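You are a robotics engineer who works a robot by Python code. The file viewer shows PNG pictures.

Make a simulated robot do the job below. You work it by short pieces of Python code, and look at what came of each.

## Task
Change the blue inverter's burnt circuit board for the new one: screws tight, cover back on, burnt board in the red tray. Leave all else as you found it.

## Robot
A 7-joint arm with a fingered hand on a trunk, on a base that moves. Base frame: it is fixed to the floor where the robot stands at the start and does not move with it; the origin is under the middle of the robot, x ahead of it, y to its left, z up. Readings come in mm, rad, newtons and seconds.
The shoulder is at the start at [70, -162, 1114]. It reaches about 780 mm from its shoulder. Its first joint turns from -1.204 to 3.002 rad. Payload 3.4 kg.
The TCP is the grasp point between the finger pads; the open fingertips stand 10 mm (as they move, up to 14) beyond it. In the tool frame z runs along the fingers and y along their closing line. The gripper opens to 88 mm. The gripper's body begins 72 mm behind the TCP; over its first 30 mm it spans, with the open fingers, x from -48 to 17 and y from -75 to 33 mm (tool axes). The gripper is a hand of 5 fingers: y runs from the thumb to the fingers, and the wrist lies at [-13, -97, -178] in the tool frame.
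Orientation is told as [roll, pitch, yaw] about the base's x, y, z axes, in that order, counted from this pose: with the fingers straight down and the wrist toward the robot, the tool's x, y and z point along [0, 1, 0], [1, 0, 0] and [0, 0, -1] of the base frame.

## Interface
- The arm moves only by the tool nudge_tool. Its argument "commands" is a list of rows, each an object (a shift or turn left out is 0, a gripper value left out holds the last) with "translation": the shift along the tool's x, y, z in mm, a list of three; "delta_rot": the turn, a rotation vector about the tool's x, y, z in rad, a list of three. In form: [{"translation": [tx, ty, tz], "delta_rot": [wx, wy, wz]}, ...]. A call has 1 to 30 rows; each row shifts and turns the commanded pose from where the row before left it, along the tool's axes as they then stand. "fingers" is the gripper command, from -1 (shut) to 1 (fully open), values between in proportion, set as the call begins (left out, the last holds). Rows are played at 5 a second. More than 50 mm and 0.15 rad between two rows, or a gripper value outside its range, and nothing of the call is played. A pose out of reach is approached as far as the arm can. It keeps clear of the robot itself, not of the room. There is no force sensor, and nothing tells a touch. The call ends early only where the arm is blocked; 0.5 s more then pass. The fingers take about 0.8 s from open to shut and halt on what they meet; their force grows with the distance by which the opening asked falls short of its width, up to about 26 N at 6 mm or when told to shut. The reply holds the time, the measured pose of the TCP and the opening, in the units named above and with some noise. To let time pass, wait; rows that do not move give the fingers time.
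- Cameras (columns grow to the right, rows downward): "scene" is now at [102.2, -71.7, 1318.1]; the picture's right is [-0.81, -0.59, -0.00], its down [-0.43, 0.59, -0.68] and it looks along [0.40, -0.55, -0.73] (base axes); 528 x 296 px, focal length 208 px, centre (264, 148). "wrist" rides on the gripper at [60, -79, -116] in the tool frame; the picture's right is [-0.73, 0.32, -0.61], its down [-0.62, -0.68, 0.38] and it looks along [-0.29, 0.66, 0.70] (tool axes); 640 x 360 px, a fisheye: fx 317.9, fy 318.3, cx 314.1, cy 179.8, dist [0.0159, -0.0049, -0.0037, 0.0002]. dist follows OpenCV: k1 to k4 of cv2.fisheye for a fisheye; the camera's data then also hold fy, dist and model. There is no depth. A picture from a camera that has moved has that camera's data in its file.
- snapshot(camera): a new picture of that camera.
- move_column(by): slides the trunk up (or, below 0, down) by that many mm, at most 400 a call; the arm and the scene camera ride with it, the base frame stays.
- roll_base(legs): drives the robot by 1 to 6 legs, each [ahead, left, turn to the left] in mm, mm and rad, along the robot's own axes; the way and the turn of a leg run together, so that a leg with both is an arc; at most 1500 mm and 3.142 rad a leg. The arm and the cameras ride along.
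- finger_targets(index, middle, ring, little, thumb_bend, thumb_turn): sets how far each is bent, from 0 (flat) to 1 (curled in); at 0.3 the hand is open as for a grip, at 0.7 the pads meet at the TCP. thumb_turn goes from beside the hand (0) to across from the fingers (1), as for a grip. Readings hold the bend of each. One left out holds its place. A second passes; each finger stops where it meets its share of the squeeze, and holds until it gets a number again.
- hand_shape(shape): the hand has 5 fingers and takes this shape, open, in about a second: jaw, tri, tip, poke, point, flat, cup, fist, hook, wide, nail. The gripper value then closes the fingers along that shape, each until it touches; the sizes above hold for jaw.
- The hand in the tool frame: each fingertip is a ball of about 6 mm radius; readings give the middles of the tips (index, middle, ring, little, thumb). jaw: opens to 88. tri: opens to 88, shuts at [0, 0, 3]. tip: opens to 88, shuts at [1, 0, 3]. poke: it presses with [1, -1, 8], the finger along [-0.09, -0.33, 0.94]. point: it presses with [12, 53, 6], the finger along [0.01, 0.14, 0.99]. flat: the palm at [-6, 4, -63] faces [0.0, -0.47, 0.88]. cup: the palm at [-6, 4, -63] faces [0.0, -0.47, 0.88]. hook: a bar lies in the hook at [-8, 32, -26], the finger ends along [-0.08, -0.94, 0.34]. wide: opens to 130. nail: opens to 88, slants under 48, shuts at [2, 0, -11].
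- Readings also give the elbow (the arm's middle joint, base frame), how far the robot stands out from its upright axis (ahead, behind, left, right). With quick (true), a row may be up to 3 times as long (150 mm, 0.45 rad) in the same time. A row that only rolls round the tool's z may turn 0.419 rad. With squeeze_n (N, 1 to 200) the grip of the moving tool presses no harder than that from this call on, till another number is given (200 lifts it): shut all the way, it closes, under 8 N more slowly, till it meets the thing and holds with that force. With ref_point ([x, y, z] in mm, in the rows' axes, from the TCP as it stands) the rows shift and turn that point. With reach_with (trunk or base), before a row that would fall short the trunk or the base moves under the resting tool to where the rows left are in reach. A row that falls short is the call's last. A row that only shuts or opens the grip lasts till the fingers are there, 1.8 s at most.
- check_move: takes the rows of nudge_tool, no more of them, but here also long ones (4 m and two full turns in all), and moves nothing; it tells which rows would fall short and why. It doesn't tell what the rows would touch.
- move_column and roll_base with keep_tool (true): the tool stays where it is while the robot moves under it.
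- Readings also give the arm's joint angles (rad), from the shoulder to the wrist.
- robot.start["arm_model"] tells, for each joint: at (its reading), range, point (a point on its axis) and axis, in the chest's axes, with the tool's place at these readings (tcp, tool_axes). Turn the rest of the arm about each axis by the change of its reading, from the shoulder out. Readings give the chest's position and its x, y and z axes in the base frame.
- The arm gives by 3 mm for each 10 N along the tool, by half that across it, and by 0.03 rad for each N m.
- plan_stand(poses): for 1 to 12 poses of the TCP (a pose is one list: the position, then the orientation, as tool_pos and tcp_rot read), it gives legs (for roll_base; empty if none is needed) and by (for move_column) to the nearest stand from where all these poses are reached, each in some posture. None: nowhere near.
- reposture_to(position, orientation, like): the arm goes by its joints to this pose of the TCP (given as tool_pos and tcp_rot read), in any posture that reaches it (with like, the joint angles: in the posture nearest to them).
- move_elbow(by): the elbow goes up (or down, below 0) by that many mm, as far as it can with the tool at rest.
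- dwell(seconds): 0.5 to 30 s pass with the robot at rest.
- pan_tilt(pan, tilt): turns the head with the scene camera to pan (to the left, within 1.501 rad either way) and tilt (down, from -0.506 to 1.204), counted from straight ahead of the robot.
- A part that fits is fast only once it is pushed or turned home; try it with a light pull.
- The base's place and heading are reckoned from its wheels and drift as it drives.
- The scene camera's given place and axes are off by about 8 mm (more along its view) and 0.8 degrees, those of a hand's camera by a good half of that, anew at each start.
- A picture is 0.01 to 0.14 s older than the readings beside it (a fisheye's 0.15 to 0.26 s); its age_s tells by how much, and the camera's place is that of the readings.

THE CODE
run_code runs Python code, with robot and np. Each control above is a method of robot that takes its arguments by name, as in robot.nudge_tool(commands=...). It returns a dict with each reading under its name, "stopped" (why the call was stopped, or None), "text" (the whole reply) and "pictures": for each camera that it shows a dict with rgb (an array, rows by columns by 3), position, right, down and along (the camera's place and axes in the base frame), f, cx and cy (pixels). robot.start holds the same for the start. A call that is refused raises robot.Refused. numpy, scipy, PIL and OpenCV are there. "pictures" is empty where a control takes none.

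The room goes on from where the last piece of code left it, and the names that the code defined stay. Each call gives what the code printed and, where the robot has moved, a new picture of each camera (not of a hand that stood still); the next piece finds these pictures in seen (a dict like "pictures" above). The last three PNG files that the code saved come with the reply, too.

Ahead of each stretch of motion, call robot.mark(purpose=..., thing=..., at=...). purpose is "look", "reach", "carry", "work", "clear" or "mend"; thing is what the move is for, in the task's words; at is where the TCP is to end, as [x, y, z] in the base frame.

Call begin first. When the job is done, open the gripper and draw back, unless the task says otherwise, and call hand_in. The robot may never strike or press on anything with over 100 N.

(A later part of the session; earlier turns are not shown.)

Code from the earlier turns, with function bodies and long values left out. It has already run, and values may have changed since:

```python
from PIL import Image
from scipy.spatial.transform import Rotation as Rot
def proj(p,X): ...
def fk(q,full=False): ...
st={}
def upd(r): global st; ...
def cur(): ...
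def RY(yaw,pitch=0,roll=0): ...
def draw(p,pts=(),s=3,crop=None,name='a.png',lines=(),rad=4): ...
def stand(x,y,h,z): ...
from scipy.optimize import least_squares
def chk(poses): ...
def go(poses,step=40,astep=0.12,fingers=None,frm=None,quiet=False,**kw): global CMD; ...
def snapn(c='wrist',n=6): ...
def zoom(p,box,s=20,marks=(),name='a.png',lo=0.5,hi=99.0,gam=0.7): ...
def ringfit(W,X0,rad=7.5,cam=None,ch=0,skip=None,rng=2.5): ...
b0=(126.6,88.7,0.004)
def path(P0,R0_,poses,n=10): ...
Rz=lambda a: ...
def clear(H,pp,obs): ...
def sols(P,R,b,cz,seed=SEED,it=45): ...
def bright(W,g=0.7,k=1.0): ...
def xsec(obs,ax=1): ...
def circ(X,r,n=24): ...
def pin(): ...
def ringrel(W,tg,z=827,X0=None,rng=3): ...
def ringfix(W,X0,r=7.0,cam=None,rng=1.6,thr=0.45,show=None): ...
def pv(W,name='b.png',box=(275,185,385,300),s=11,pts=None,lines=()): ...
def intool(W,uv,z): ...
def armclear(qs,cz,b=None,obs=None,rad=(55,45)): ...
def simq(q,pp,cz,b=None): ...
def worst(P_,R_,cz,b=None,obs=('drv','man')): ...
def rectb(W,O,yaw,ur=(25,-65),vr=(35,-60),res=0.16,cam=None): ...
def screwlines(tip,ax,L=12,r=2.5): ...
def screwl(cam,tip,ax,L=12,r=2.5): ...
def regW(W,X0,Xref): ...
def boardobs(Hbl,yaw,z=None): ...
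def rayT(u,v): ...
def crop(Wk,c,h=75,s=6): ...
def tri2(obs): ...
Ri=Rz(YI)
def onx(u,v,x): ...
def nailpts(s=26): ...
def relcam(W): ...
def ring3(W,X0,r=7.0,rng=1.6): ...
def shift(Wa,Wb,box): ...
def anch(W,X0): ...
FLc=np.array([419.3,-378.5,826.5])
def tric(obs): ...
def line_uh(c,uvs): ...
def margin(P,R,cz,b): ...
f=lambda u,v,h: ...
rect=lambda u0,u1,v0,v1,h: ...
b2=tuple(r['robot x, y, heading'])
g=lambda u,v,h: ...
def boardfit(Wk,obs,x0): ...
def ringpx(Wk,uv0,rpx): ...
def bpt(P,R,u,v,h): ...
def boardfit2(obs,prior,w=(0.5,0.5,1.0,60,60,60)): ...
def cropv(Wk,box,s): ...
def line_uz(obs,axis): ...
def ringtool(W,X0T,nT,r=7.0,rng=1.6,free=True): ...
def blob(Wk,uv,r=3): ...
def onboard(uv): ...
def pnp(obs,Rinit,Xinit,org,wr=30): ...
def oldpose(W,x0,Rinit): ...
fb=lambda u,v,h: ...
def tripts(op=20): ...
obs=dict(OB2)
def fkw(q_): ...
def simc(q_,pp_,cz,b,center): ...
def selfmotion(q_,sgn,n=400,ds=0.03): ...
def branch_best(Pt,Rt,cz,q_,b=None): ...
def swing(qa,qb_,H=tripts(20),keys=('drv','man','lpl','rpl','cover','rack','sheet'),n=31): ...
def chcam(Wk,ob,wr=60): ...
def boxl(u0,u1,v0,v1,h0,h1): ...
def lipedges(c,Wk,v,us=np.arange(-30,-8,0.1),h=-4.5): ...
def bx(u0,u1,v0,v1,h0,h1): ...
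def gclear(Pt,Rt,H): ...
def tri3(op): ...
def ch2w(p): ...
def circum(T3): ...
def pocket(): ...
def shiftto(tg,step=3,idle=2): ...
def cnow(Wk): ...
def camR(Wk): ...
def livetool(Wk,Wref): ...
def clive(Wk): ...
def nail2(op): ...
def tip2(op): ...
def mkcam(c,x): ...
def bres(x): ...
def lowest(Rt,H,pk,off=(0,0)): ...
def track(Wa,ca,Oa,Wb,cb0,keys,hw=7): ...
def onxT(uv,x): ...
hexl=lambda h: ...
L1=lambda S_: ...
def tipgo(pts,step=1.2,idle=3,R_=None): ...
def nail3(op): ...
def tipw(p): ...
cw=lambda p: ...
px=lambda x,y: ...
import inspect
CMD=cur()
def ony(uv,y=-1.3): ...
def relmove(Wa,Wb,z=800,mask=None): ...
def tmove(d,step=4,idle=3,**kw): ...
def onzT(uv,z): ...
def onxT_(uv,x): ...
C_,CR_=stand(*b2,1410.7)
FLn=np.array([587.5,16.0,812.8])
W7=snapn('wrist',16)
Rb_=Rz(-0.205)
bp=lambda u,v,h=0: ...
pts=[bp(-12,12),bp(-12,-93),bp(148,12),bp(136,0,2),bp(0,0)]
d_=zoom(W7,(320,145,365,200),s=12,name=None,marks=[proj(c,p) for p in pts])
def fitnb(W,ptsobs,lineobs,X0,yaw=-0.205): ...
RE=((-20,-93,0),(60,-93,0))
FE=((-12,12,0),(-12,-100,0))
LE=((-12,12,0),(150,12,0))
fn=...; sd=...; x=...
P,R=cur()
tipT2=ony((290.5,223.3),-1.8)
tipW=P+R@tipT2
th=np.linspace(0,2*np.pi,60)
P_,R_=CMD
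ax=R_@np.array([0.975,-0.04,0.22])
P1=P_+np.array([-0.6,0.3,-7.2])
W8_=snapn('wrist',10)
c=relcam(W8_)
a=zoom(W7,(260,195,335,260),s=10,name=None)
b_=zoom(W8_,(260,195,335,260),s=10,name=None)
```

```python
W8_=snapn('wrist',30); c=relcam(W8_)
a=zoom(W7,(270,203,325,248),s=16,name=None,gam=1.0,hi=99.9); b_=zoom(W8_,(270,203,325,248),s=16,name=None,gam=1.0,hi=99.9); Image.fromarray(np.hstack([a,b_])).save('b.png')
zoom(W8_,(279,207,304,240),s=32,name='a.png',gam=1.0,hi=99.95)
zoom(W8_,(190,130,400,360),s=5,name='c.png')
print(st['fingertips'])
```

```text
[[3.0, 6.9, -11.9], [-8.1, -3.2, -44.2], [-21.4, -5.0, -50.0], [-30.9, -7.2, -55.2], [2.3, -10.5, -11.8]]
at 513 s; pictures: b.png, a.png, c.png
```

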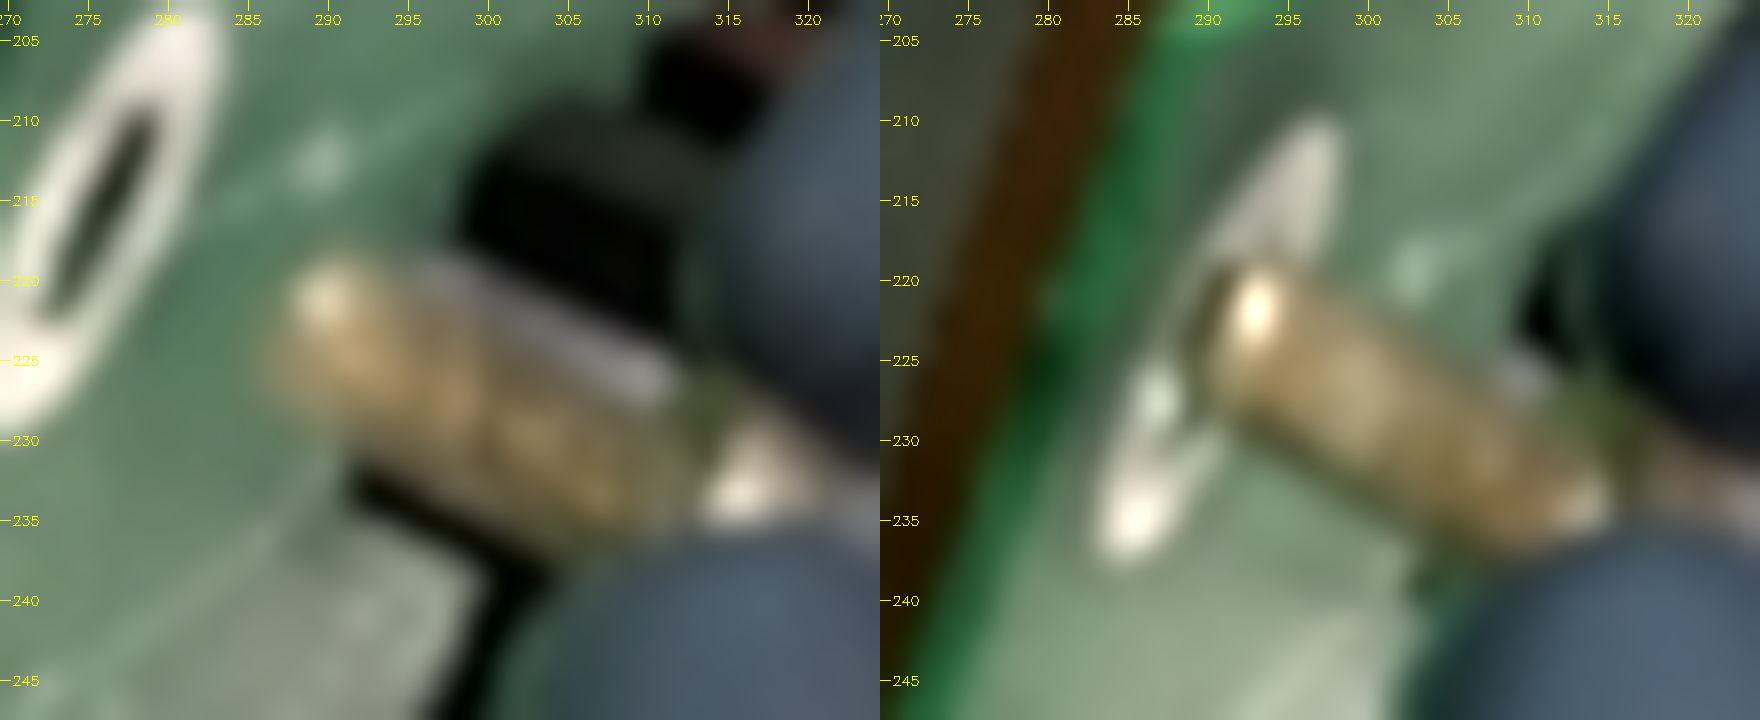

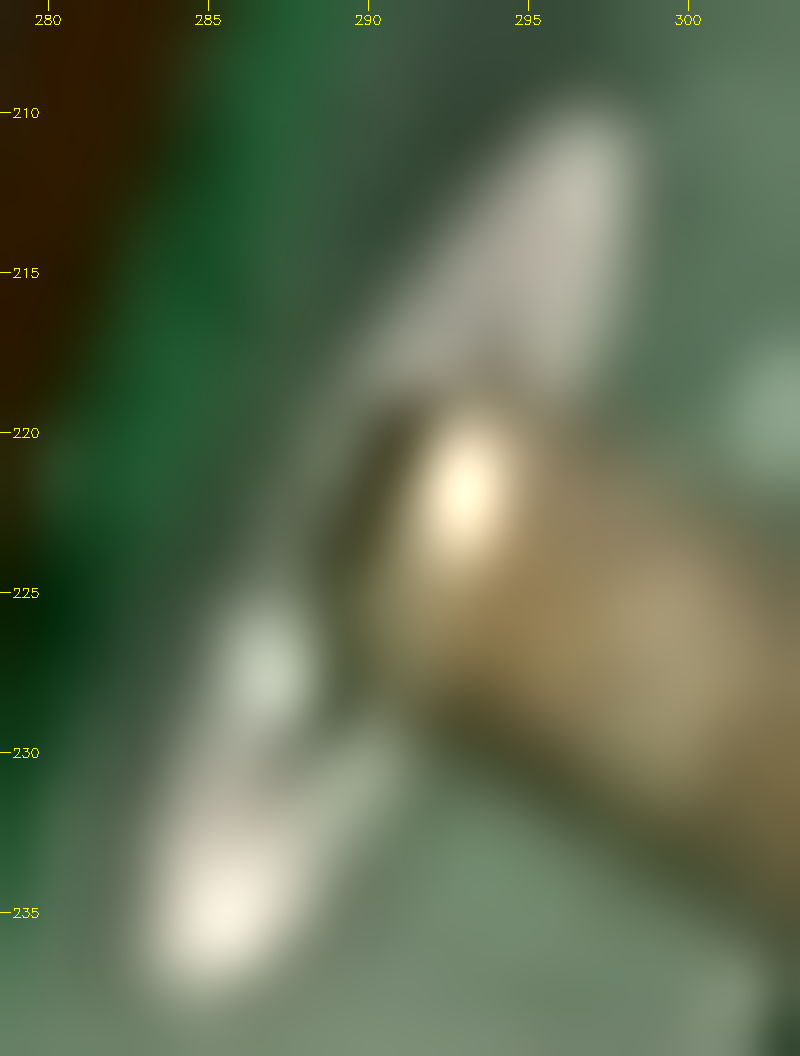

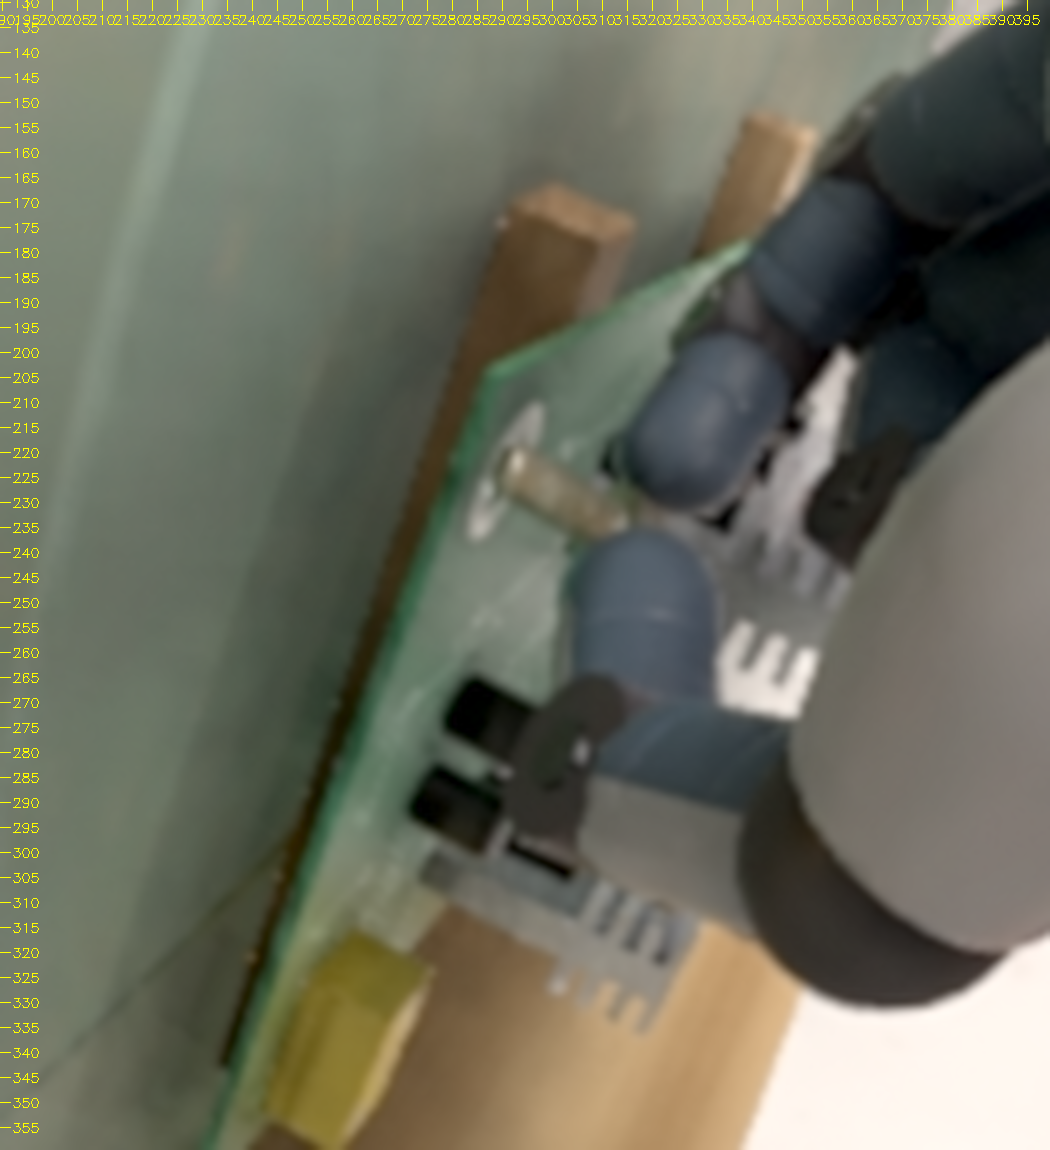

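```python
P_,R_=CMD
vd=FLn-c['position']; vd[2]=0; vd/=np.linalg.norm(vd); print(vd)
P1=P_+[0,0,1.5]; P2=P1+vd*4.3; P3=P2+[0,0,-2.6]
r=go([(P1,R_,1),(P2,R_,1.5),(P3,R_,0.9),(P3,R_),(P3,R_),(P3,R_)])
W9_=snapn('wrist',20)
a=zoom(W8_,(275,203,330,248),s=16,name=None,gam=1.0,hi=99.9); b_=zoom(W9_,(275,203,330,248),s=16,name=None,gam=1.0,hi=99.9); Image.fromarray(np.hstack([a,b_])).save('b.png')
```

```text
[ 0.839 -0.545  0.   ]
stop None t 515.1 pos [598.2, 5.4, 822.4] rot [-0.994, 0.124, 0.442] w 4.1 q [0.12, 0.529, -1.206, 1.239, -0.77, -1.208, 0.932] elb [373.3, -50.8, 1138.8]
at 515 s; pictures: scene, wrist, b.png
```

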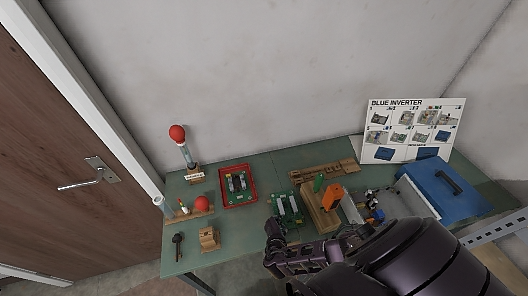

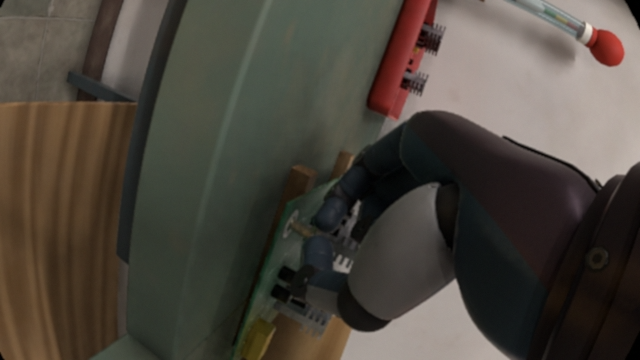

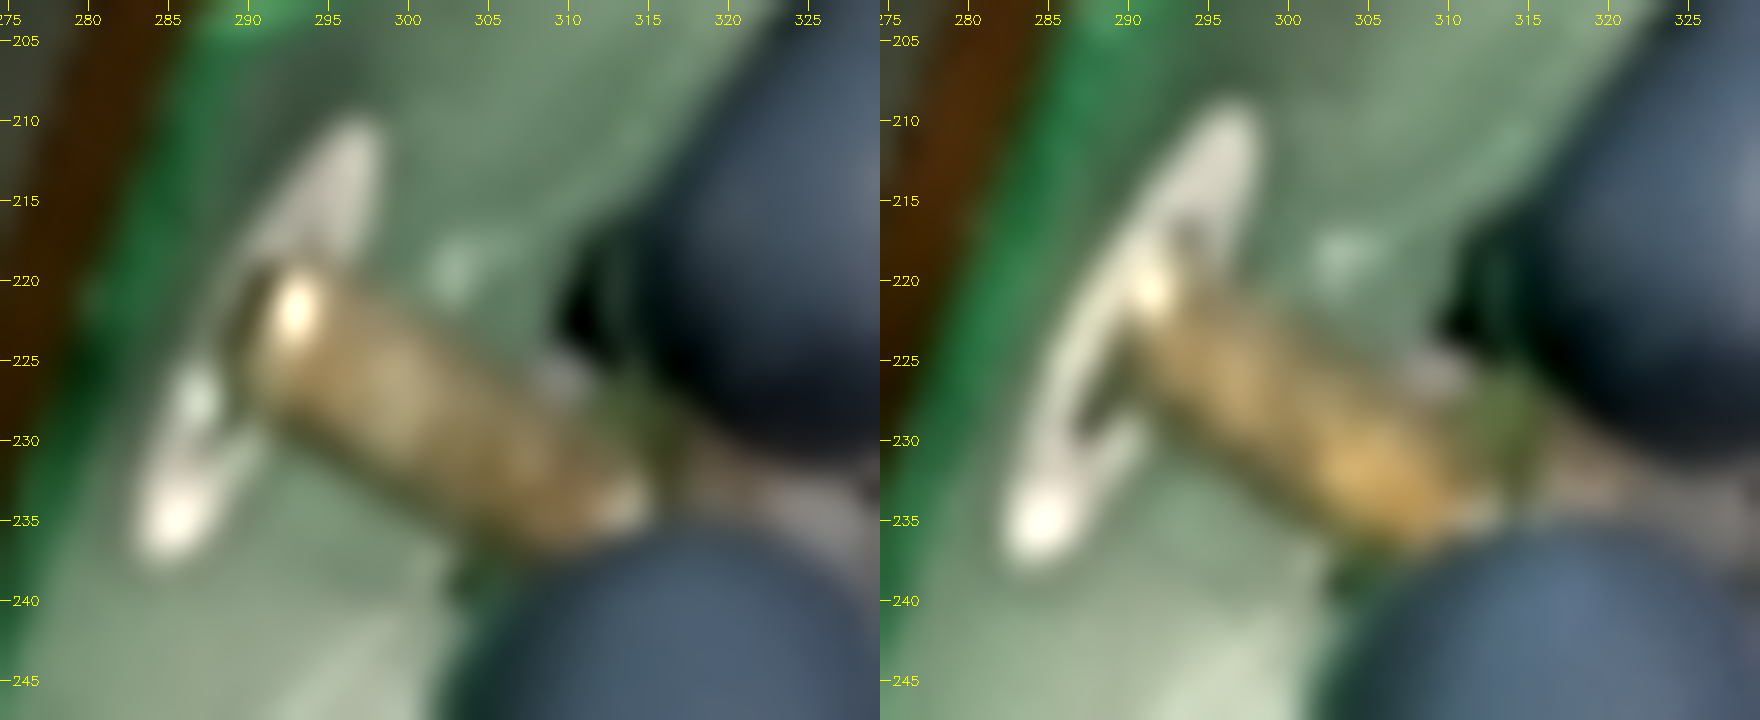

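```python
P_,R_=CMD
P1=P_+np.array([-0.27,0.10,-0.95])*4.0
r=go([(P1,R_,1),(P1,R_),(P1,R_),(P1,R_)])
W10_=snapn('wrist',12)
a=zoom(W9_,(275,203,330,248),s=16,name=None,gam=1.0,hi=99.9); b_=zoom(W10_,(275,203,330,248),s=16,name=None,gam=1.0,hi=99.9); Image.fromarray(np.hstack([a,b_])).save('b.png')
```

```text
stop None t 516.6 pos [597.7, 4.6, 817.9] rot [-0.994, 0.122, 0.442] w 4.1 q [0.12, 0.517, -1.208, 1.218, -0.778, -1.201, 0.944] elb [370.8, -49.1, 1131.8]
at 517 s; pictures: scene, wrist, b.png
```

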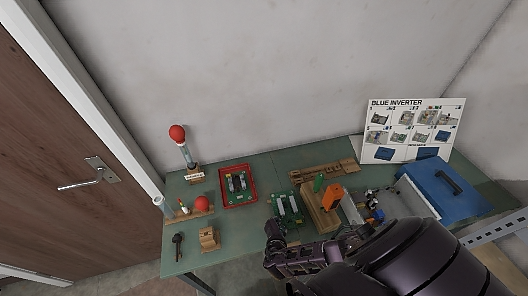

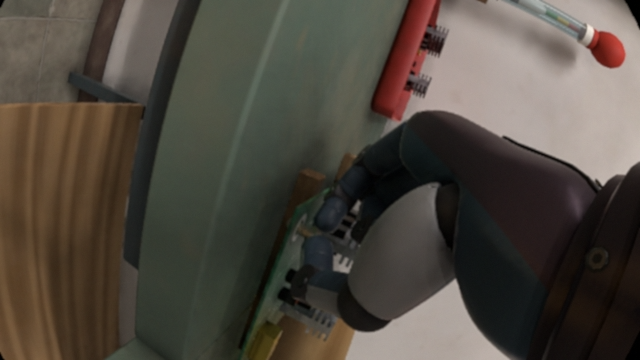

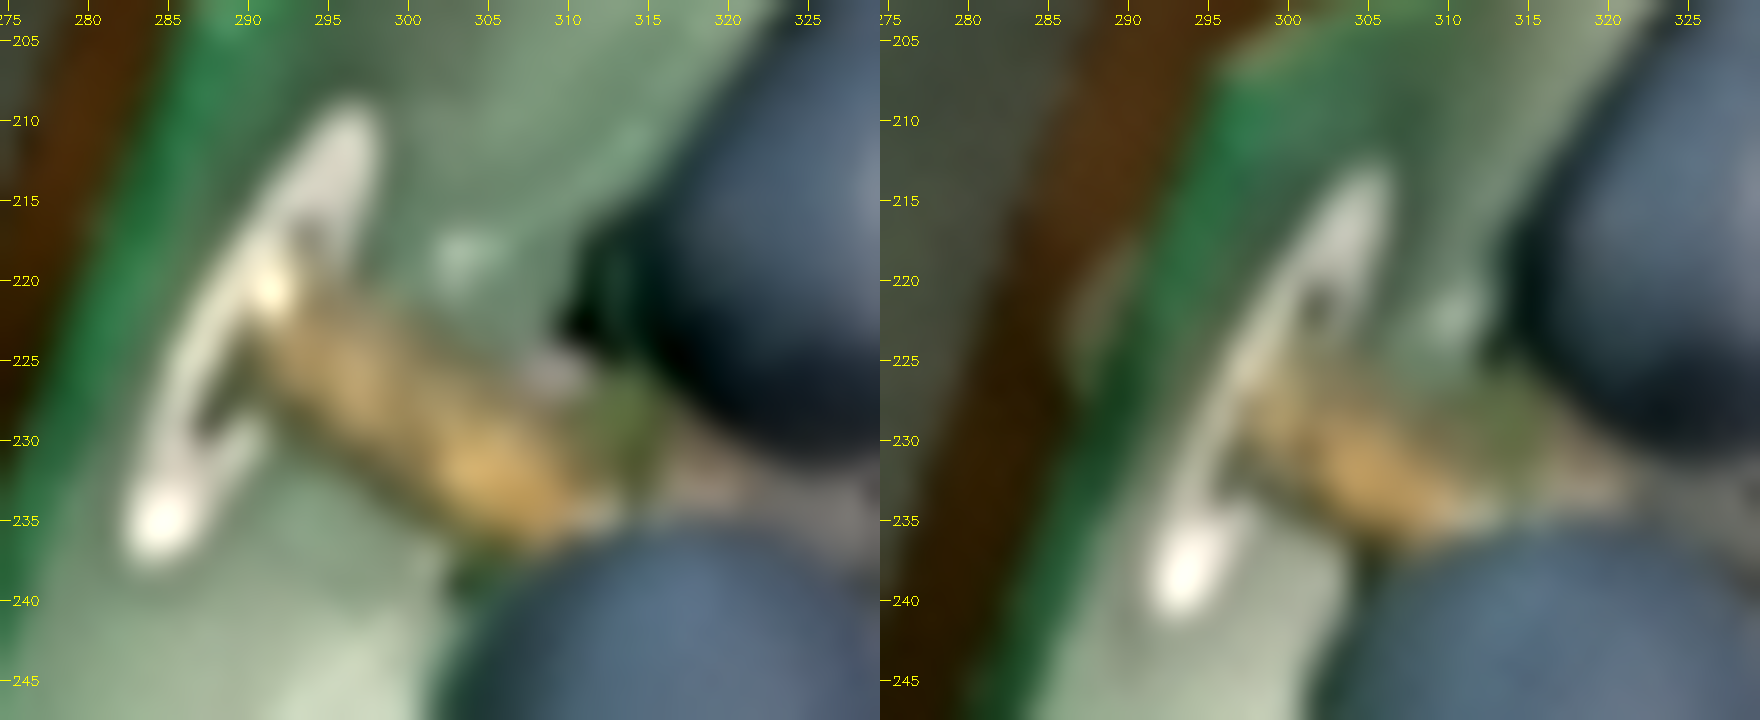

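```python
P_,R_=CMD
P1=P_+np.array([-1.3,0.9,-1.8])
r=go([(P1,R_,0.8),(P1,R_)],quiet=True)
robot.mark(purpose='clear', thing='screw', at=[596,12,840])
r=go([(P1,R_)]*4,fingers=2*15/88-1)
W11_=snapn('wrist',8)
a=zoom(W10_,(275,203,330,248),s=16,name=None,gam=1.0,hi=99.9); b_=zoom(W11_,(275,203,330,248),s=16,name=None,gam=1.0,hi=99.9); Image.fromarray(np.hstack([a,b_])).save('b.png')
```

```text
stop None t 519.1 pos [597.4, 5.4, 816.4] rot [-0.994, 0.124, 0.442] w 16.1 q [0.12, 0.51, -1.208, 1.203, -0.784, -1.197, 0.951] elb [374.3, -47.1, 1134.2]
at 519 s; pictures: scene, wrist, b.png
```

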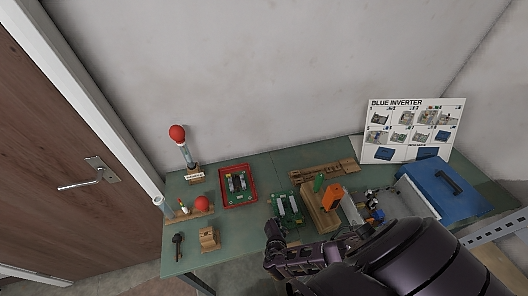

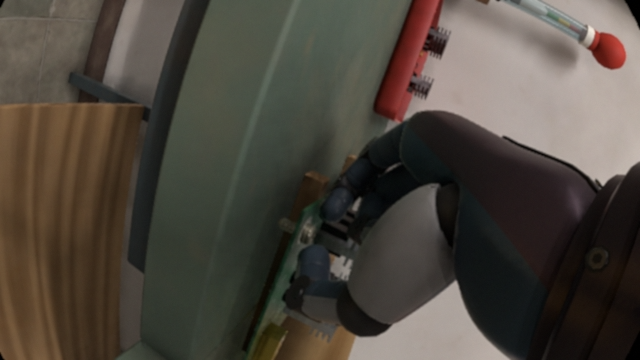

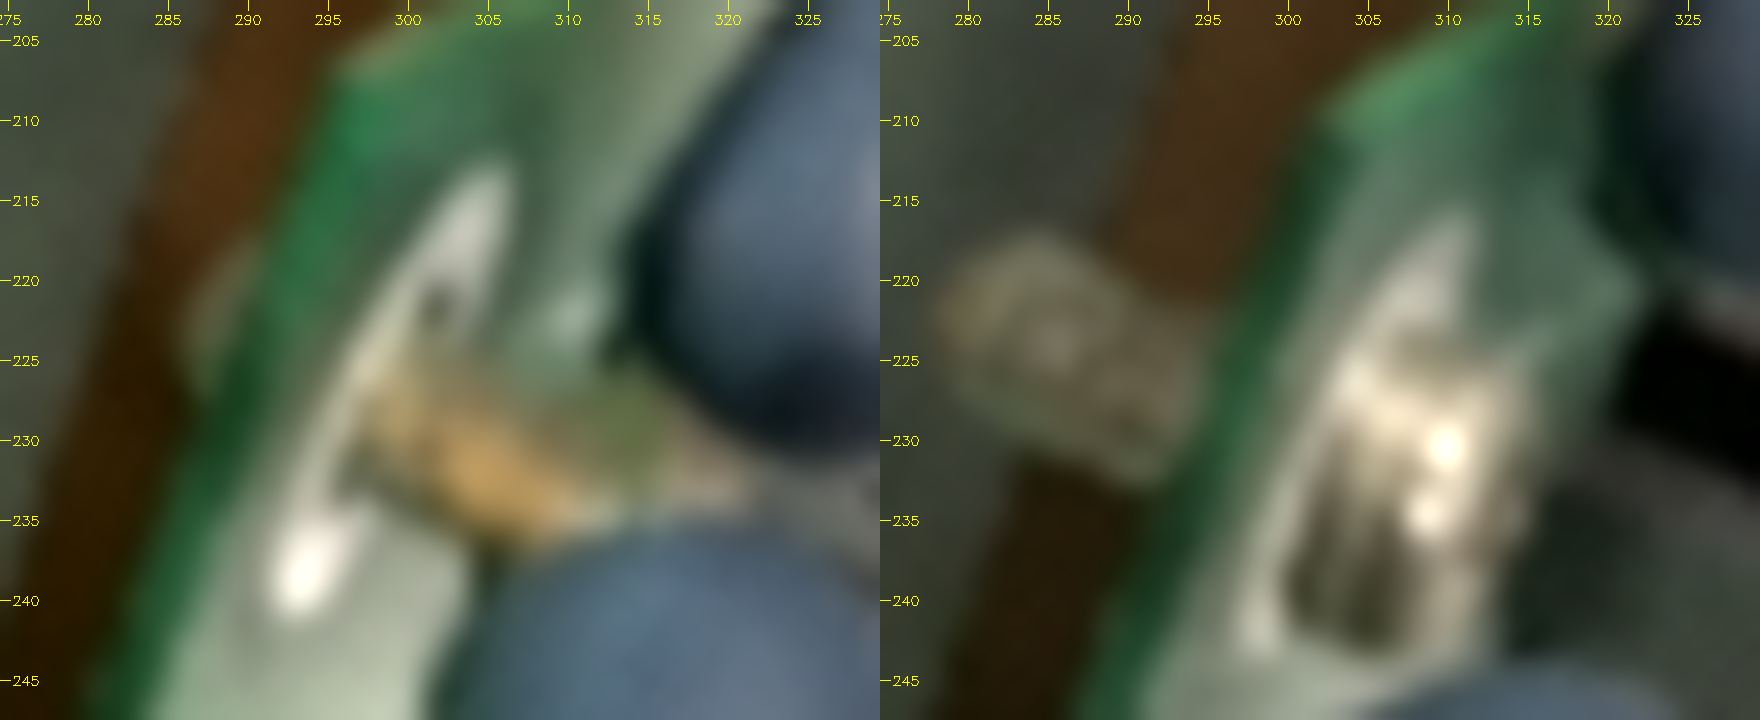

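```python
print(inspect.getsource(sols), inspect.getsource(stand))
FLn=np.array([587.5,16.0,812.8]); Rb_=Rz(-0.205); Cn=FLn+Rb_@np.array([68,-40.5,29])
Cc=FLc+Ri@np.array([68,-40.5,29]); print(Cn,Cc,b0,b2)
for nm,b in (('b0',b0),('b2',b2)):
  for cz in (1250,1300,1350,1400):
    for roll in (0,0.2,0.4):
        a=margin(Cn,RY(-1.776,0,roll),cz,b); c_=margin(Cc,RY(-1.76,0,roll),cz,b); m_=margin(np.array([560,-220,1090]),RY(-1.77,0,roll),cz,b)
        fm=lambda a:None if a is None else (round(a[0],2),a[1].round(1).tolist())
        print(nm,cz,roll,fm(a),fm(m_),fm(c_))
```

```text
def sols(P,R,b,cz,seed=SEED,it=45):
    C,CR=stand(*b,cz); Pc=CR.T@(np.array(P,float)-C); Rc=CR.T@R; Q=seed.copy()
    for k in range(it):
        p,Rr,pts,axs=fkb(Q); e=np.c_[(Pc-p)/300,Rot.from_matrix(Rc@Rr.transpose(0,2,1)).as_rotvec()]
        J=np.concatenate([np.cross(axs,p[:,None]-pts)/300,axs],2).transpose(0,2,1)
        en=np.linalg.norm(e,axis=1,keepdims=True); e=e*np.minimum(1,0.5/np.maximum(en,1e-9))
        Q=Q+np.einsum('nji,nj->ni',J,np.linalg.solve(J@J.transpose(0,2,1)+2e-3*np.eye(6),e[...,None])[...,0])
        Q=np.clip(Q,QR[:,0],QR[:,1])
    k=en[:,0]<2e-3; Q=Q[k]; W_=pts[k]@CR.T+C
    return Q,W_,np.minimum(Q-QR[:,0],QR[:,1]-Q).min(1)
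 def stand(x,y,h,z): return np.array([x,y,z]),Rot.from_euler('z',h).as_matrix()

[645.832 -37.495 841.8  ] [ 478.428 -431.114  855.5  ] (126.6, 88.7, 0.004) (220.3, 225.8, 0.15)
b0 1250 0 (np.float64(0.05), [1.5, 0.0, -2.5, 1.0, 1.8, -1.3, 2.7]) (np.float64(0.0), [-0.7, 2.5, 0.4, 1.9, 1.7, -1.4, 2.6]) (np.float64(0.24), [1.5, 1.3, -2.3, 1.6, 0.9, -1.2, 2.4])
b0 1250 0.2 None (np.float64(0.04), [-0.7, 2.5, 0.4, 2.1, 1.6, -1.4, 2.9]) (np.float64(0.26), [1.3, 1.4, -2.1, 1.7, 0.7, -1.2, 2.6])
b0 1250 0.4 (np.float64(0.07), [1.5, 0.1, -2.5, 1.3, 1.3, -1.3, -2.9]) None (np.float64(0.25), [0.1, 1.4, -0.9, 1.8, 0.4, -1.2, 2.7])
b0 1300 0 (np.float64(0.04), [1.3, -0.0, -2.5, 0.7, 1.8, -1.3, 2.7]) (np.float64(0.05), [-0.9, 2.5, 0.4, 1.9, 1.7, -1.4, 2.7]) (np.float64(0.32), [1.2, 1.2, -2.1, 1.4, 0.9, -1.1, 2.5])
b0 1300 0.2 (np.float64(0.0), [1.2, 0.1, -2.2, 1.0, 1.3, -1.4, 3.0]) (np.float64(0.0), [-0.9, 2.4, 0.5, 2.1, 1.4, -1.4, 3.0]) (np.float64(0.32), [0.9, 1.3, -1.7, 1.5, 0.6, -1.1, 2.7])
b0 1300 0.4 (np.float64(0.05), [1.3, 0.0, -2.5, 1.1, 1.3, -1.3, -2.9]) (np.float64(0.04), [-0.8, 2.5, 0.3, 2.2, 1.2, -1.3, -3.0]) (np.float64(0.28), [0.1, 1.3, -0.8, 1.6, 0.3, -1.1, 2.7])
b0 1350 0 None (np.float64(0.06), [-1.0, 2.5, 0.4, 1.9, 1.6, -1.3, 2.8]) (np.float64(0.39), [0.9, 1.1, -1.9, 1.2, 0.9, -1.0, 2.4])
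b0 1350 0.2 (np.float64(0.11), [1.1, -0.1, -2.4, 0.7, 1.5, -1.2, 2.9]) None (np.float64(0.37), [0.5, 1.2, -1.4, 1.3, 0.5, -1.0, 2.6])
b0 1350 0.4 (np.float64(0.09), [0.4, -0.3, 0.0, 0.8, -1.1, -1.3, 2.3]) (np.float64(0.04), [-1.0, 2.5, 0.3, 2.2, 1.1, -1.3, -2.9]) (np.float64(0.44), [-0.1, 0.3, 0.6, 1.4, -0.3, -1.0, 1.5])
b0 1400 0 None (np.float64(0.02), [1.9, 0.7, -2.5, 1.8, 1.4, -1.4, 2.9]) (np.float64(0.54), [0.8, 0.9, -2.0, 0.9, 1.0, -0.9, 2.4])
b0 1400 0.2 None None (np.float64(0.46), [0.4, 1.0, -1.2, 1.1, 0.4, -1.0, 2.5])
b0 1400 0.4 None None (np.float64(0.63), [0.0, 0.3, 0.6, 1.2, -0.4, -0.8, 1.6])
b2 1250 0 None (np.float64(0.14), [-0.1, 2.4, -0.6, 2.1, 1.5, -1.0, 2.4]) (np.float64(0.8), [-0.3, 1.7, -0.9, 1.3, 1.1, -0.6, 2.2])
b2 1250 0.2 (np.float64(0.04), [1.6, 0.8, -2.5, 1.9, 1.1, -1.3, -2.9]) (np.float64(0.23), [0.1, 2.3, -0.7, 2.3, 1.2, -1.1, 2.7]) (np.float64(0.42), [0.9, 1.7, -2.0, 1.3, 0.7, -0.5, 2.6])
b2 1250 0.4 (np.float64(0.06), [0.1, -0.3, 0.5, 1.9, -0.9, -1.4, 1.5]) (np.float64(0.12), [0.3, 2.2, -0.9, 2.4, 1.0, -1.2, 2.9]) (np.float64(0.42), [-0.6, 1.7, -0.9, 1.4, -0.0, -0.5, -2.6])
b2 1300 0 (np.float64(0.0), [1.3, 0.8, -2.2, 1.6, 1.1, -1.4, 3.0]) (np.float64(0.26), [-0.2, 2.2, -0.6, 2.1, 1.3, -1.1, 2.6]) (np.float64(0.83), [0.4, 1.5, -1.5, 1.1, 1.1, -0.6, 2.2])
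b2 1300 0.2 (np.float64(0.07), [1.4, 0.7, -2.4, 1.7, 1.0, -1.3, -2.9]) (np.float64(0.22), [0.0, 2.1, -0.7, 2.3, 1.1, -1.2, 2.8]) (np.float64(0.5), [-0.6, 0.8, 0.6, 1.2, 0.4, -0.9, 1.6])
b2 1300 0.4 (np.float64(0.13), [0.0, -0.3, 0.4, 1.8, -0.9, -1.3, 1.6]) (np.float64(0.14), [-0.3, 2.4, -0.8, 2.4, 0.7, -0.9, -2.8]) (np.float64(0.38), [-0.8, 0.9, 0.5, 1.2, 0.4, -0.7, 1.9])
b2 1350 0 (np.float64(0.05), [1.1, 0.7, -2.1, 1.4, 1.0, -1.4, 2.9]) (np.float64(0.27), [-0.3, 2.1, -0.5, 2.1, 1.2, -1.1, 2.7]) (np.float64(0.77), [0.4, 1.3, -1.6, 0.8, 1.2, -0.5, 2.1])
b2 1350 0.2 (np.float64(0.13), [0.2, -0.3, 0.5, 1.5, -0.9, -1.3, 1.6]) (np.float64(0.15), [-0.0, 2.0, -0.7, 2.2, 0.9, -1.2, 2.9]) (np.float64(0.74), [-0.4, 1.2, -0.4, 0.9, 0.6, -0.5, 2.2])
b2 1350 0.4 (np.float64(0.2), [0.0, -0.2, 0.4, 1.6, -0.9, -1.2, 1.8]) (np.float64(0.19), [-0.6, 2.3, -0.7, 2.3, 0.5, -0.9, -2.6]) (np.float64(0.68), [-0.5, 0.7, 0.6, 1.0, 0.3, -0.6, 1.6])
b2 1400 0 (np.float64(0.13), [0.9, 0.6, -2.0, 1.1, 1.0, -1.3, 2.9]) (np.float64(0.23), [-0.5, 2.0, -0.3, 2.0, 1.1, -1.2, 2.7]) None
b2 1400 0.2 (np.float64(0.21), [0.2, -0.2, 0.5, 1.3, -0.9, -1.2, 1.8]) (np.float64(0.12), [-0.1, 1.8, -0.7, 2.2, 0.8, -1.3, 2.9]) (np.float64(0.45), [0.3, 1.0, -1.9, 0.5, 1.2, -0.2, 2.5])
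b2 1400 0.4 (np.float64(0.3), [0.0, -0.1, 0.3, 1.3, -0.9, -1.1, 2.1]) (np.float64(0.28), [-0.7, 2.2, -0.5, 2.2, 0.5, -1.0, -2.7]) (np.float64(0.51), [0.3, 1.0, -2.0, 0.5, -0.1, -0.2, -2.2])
at 519 s; pictures: none, as the robot has not moved
```

```python
q_=np.array(st['joint angles']); cz=st['chest position'][2]; print(q_,cz)
P_,R_=CMD
RB=RY(-1.776,0,0.4)
w1=(P_+[-2,8,22],RY(0.4,0.1,-0.9)); w2=((615,10,900),RY(-0.6,0.15,-0.1)); w3=(Cn+[0,0,55],RB); w4=(Cn,RB)
for center in (0,0.02,0.1):
    pp=path(P_,R_,[w1,w2,w3,w4],6); qs,me=simc(q_,pp,cz,b2,center); print(center,me)
    for i in (5,8,11,14,17,23): print('  ',qs[i].round(2))
    up=[(Cn+[0,0,60],RB),((620,-50,1090),RB),((520,-260,1090),RB),(Cc+[0,0,120],RB),(Cc+[0,0,50],RB)]
    pp=path(Cn,RB,up,6); qs2,me=simc(qs[-1],pp,cz,b2,center); print(' carry',me)
    for i in (5,11,14,17,23,29): print('  ',qs2[i].round(2))
chk([w1,w2,w3,w4])
```

```text
[ 0.12   0.51  -1.208  1.203 -0.784 -1.197  0.951] 1414.0
0 0.015173381220027312
   [ 0.09  0.59 -1.16  1.41 -0.69 -1.23  0.92]
   [ 0.05  0.64 -0.87  1.63 -0.33 -1.32  1.12]
   [-0.02  0.68 -0.55  1.76  0.05 -1.36  1.38]
   [-0.13  0.35 -0.19  1.69 -0.34 -1.39  1.68]
   [-0.05  0.11  0.02  1.53 -0.64 -1.41  2.13]
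   [ 0.01  0.1   0.01  1.25 -0.68 -1.24  2.28]
 carry 24.362799624384326
   [-0.05  0.06  0.08  1.56 -0.67 -1.39  2.08]
   [ 0.08 -0.36  0.54  2.2  -0.86 -1.37  1.23]
   [ 0.27 -0.3   1.02  2.31 -0.59 -1.41  0.76]
   [ 0.39 -0.05  1.41  2.18 -0.32 -1.41  0.43]
   [ 0.19  0.4   1.6   1.24 -0.06 -0.9   0.4 ]
   [ 0.16  0.45  1.62  0.88 -0.04 -0.6   0.4 ]
0.02 0.0006458538194975131
   [-0.05  0.52 -0.9   1.41 -0.8  -1.13  0.79]
   [-0.12  0.47 -0.53  1.63 -0.46 -1.22  0.87]
   [-0.14  0.39 -0.18  1.76 -0.12 -1.35  1.01]
   [-0.15  0.13  0.04  1.69 -0.48 -1.29  1.45]
   [-0.02 -0.1   0.28  1.53 -0.81 -1.25  1.94]
   [ 0.04 -0.11  0.34  1.25 -0.91 -1.06  2.09]
 carry 24.54941860536195
   [ 0.   -0.18  0.38  1.56 -0.87 -1.18  1.86]
   [ 0.09 -0.38  0.56  2.2  -0.86 -1.36  1.22]
   [ 0.32 -0.33  1.07  2.31 -0.6  -1.38  0.71]
   [ 0.47 -0.06  1.47  2.18 -0.34 -1.38  0.34]
   [ 0.26  0.4   1.68  1.24 -0.1  -0.9   0.31]
   [ 0.16  0.45  1.62  0.88 -0.04 -0.6   0.4 ]
0.1 0.010800455761215768
   [-0.23  0.33 -0.48  1.41 -0.99 -0.89  0.57]
   [-0.23  0.18 -0.15  1.63 -0.61 -1.03  0.52]
   [-0.15  0.09  0.12  1.76 -0.27 -1.28  0.66]
   [-0.12 -0.07  0.26  1.69 -0.59 -1.17  1.22]
   [ 0.02 -0.21  0.42  1.53 -0.9  -1.14  1.85]
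   [ 0.06 -0.14  0.4   1.25 -0.94 -1.03  2.06]
 carry 24.756435153033596
   [ 0.02 -0.21  0.42  1.56 -0.89 -1.15  1.83]
   [ 0.11 -0.39  0.58  2.2  -0.87 -1.34  1.2 ]
   [ 0.41 -0.37  1.16  2.31 -0.61 -1.32  0.62]
   [ 0.7  -0.06  1.65  2.18 -0.38 -1.29  0.08]
   [ 0.43  0.43  1.86  1.24 -0.18 -0.87  0.07]
   [ 0.08  0.46  1.49  0.88 -0.   -0.6   0.54]
every row is in reach
fingertips at the last pose, as now bent (base frame): [[640.0, -50.0, 852.0], [623.0, -28.0, 875.0], [609.0, -23.0, 875.0], [598.0, -20.0, 877.0], [645.0, -21.0, 853.0]]
at 519 s; pictures: scene, wrist
```

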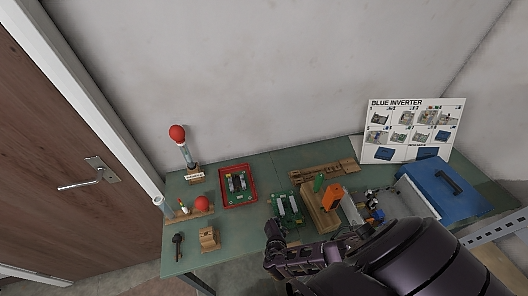

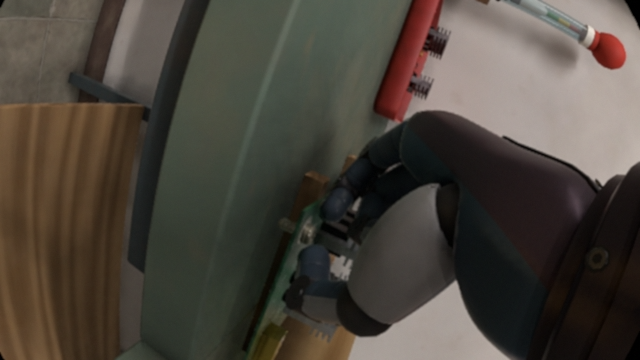

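```python
def boardpts(R,h=29):
    # board points in the tool frame for a level board gripped at its centre with tool yaw -pi/2 from the board's
    L=[]; Rr=RY(-np.pi/2,0,0.4)
    for u in np.linspace(-80,80,9):
        for v in np.linspace(-52.5,52.5,7): L.append(np.r_[Rr.T@np.array([u,v,-h-1]),1.5])
    for u,v in ((-68,40.5),(68,40.5),(68,-40.5)): L.append(np.r_[Rr.T@np.array([u,v,-h-10]),3])
    return np.array(L)
HB=np.vstack([tripts(69),boardpts(RB)])
qpick=np.array([0.04,-0.11,0.34,1.25,-0.91,-1.06,2.09])
RYb=lambda y:RY(y,0,0.4)
routes={'behind':[(Cn+[0,0,45],RB),((770,-50,950),RYb(-1.7)),((775,-160,965),RYb(-1.7)),((740,-280,970),RYb(-1.7)),((580,-400,965),RB),(Cc+[0,0,105],RB)],
 'over':[(Cn+[0,0,60],RB),((630,-30,1085),RYb(-1.2)),((580,-160,1090),RYb(-1.1)),((520,-290,1085),RYb(-1.3)),(Cc+[0,0,150],RB),(Cc+[0,0,105],RB)]}
for nm,up in routes.items():
    pp=path(Cn,RB,up,6); print(nm); clear(HB,pp[6:],{k:obs[k] for k in ('drv','blk','man','lpl','rpl','sheet','wall','rack')})
    for center in (0,0.05):
        qs2,me=simc(qpick,pp,1412,b2,center); print(' carry',center,me)
        for i in (5,11,17,23,29,35): print('  ',qs2[i].round(2), (fk(qs2[i],True)[2][3]@CR_.T+C_).round())
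```

```text
behind
   drv 67.5 at step 1 pt [-85.  52.  -4.   2.]
   blk 30.8 at step 0 pt [44. 53. 51.  2.]
   man 23.2 at step 15 pt [-85. -53.  -4.   2.]
   lpl 30.3 at step 19 pt [-78. -41.   9.   3.]
   rpl 25.0 at step 29 pt [47. 41. 62.  3.]
   sheet 17.7 at step 22 pt [62. 53. 59.  2.]
   wall 94.4 at step 11 pt [62. 53. 59.  2.]
   rack 91.0 at step 29 pt [-85.  52.  -4.   2.]
 carry 0 0.009927236230585668
   [-0.   -0.14  0.34  1.5  -0.86 -1.18  1.92] [ 334.  116. 1104.]
   [ 0.35 -0.02  0.33  1.26 -0.8  -1.25  1.78] [ 443.   94. 1130.]
   [ 0.39  0.18  0.44  1.18 -0.62 -1.16  1.63] [ 459.   30. 1142.]
   [ 0.34  0.41  0.57  1.05 -0.4  -1.02  1.47] [ 448.  -40. 1158.]
   [-0.05  0.54  0.86  1.15 -0.05 -0.91  1.28] [ 344.  -97. 1156.]
   [-0.32  0.52  1.02  1.19  0.19 -0.81  1.15] [ 273. -106. 1164.]
 carry 0.05 0.00018544227819202973
   [ 0.02 -0.19  0.4   1.5  -0.89 -1.14  1.89] [ 337.  128. 1106.]
   [ 0.4  -0.13  0.51  1.26 -0.93 -1.15  1.69] [ 450.  124. 1136.]
   [ 0.49  0.03  0.75  1.18 -0.83 -1.02  1.44] [ 479.   74. 1149.]
   [ 0.51  0.24  0.95  1.05 -0.66 -0.88  1.19] [ 483.    6. 1162.]
   [ 0.21  0.4   1.23  1.15 -0.24 -0.87  0.87] [ 401.  -56. 1145.]
   [-0.06  0.43  1.33  1.19  0.06 -0.85  0.75] [ 327.  -75. 1141.]
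over
   drv 23.1 at step 4 pt [-85.  52.  -4.   2.]
   blk 42.9 at step 0 pt [-85.  52.  -4.   2.]
   man 46.5 at step 0 pt [  8.  49. -14.   8.]
   lpl 116.2 at step 20 pt [ 47. -40.  62.   3.]
   rpl 25.0 at step 29 pt [47. 41. 62.  3.]
   sheet 117.0 at step 22 pt [62. 53. 59.  2.]
   wall 240.6 at step 2 pt [62. 53. 59.  2.]
   rack 91.0 at step 24 pt [-85.  52.  -4.   2.]
 carry 0 4.425255834480861
   [-0.01 -0.15  0.34  1.57 -0.84 -1.22  1.88] [ 331.  118. 1104.]
   [ 0.08 -0.38  0.65  2.37 -0.4  -1.41  0.58] [ 343.  182. 1120.]
   [ 1.56  0.19  2.3   2.29 -0.31 -1.37 -1.51] [ 621.   45. 1390.]
   [ 1.47  0.54  2.2   2.01 -0.45 -1.31 -1.37] [ 586.  -63. 1369.]
   [ 1.23  0.86  2.48  1.36 -0.43 -0.67 -1.06] [ 518. -140. 1327.]
   [ 0.97  0.79  2.55  1.19 -0.35 -0.63 -0.93] [ 503. -126. 1275.]
 carry 0.05 13.255885689038386
   [ 0.01 -0.2   0.41  1.57 -0.88 -1.17  1.83] [ 335.  133. 1106.]
   [ 0.07 -0.37  0.64  2.37 -0.4  -1.41  0.59] [ 341.  180. 1119.]
   [-0.62  0.52  0.65  2.29  0.32 -1.3   1.3 ] [ 208. -110. 1187.]
   [-0.75  0.51  0.97  2.01  0.52 -1.11  1.17] [ 176. -116. 1210.]
   [-0.4   0.55  1.04  1.36  0.24 -0.96  1.19] [ 255. -115. 1174.]
   [-0.28  0.5   1.07  1.19  0.17 -0.82  1.08] [ 281. -100. 1158.]
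at 519 s; pictures: none, as the robot has not moved
```

```python
r=go([w1+(12,),w2],step=30,astep=0.13)
robot.mark(purpose='reach', thing='new board', at=Cn.round().tolist())
r=upd(robot.hand_shape(shape='tri')); print(r['fingertips'])
r=go([w3,w3,w3,w3],step=30,astep=0.13,fingers=2*81/88-1,squeeze_n=15)
Wn1=snapn('wrist',8); c=relcam(Wn1); print(st['fingertips'])
bp=lambda u,v,h=0:FLn+Rb_@np.array([u,v,h])
def sinkl(F):
    L=[]
    for v0,v1 in ((-6,-22),(-58.5,-75)): L.append([F(34,v0,34.5),F(102,v0,34.5),F(102,v1,34.5),F(34,v1,34.5),F(34,v0,34.5)])
    L.append([F(-12,12,0),F(148,12,0),F(148,-93,0),F(-12,-93,0),F(-12,12,0)]); return L
draw(dict(c,rgb=bright(Wn1)['rgb']),pts=[bp(0,0,3),bp(136,0,3),bp(136,-81,3)],lines=sinkl(bp),s=2.5,name='a.png')
```

```text
stop None t 522.1 pos [617.3, 9.4, 896.9] rot [-0.104, 0.152, -0.607] w 16.1 q [-0.063, 0.562, -0.419, 1.747, -0.021, -1.372, 1.246] elb [341.9, -78.1, 1142.9]
[[6.6, 48.2, 2.8], [-7.9, 46.8, 3.9], [-20.4, -5.7, -45.6], [-30.4, -7.3, -51.8], [0.9, -48.7, 1.7]]
stop None t 526.0 pos [646.9, -37.1, 894.0] rot [0.398, -0.004, -1.782] w 80.7 q [-0.037, 0.04, 0.084, 1.522, -0.703, -1.374, 2.086] elb [330.8, 59.8, 1103.5]
[[6.5, 46.6, 2.9], [-8.2, 45.9, 4.4], [-20.4, -5.7, -45.6], [-30.4, -7.3, -51.8], [0.0, -46.7, 1.9]]
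at 526 s; pictures: scene, wrist, a.png
```

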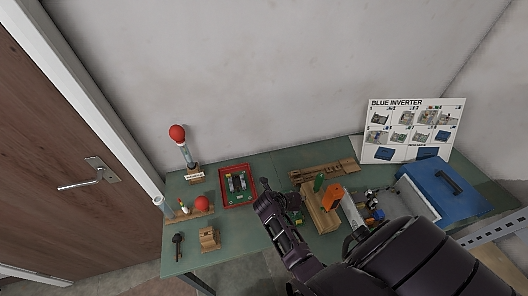

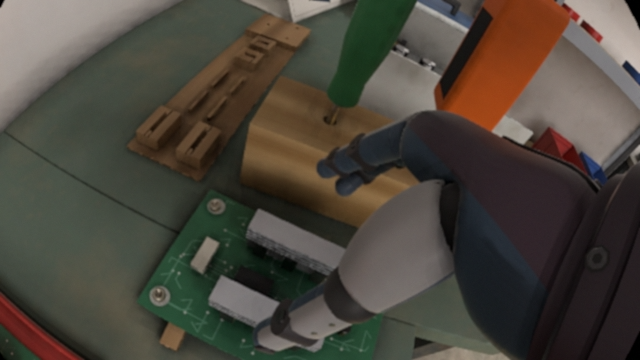

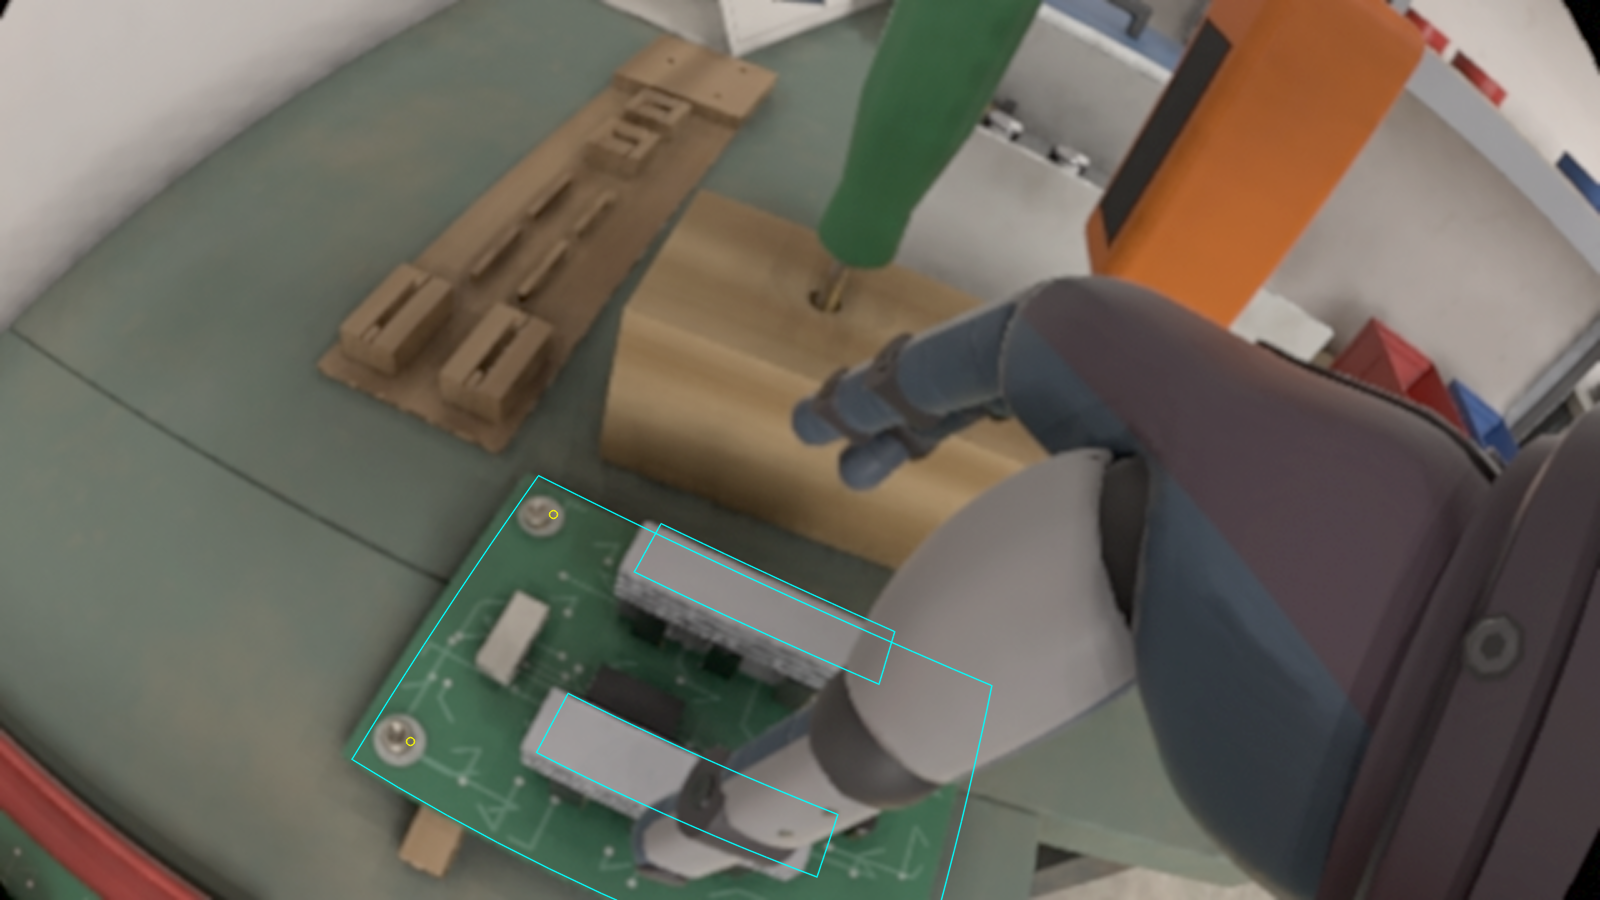

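```python
a=zoom(Wn1,(130,275,185,320),s=12,name=None); b_=zoom(Wn1,(195,180,250,225),s=12,name=None); d_=zoom(Wn1,(350,305,405,350),s=12,name=None); Image.fromarray(np.hstack([a,b_,d_])).save('a.png')
for X in (bp(136,0,0),bp(136,-81,0)):
    print(ringfit(Wn1,X+[2.5,1,0],7.0,cam=c,rng=3))
```

```text
(array([724.373, -11.78 , 812.8  ]), np.float64(7.035272826108972), array([159.31 , 295.477]), np.float64(0.04858991740116325), 46)
(array([708.131, -91.027, 812.8  ]), np.float64(7.056400318242137), array([215.796, 205.961]), np.float64(0.07348296412291022), 48)
at 526 s; pictures: a.png
```

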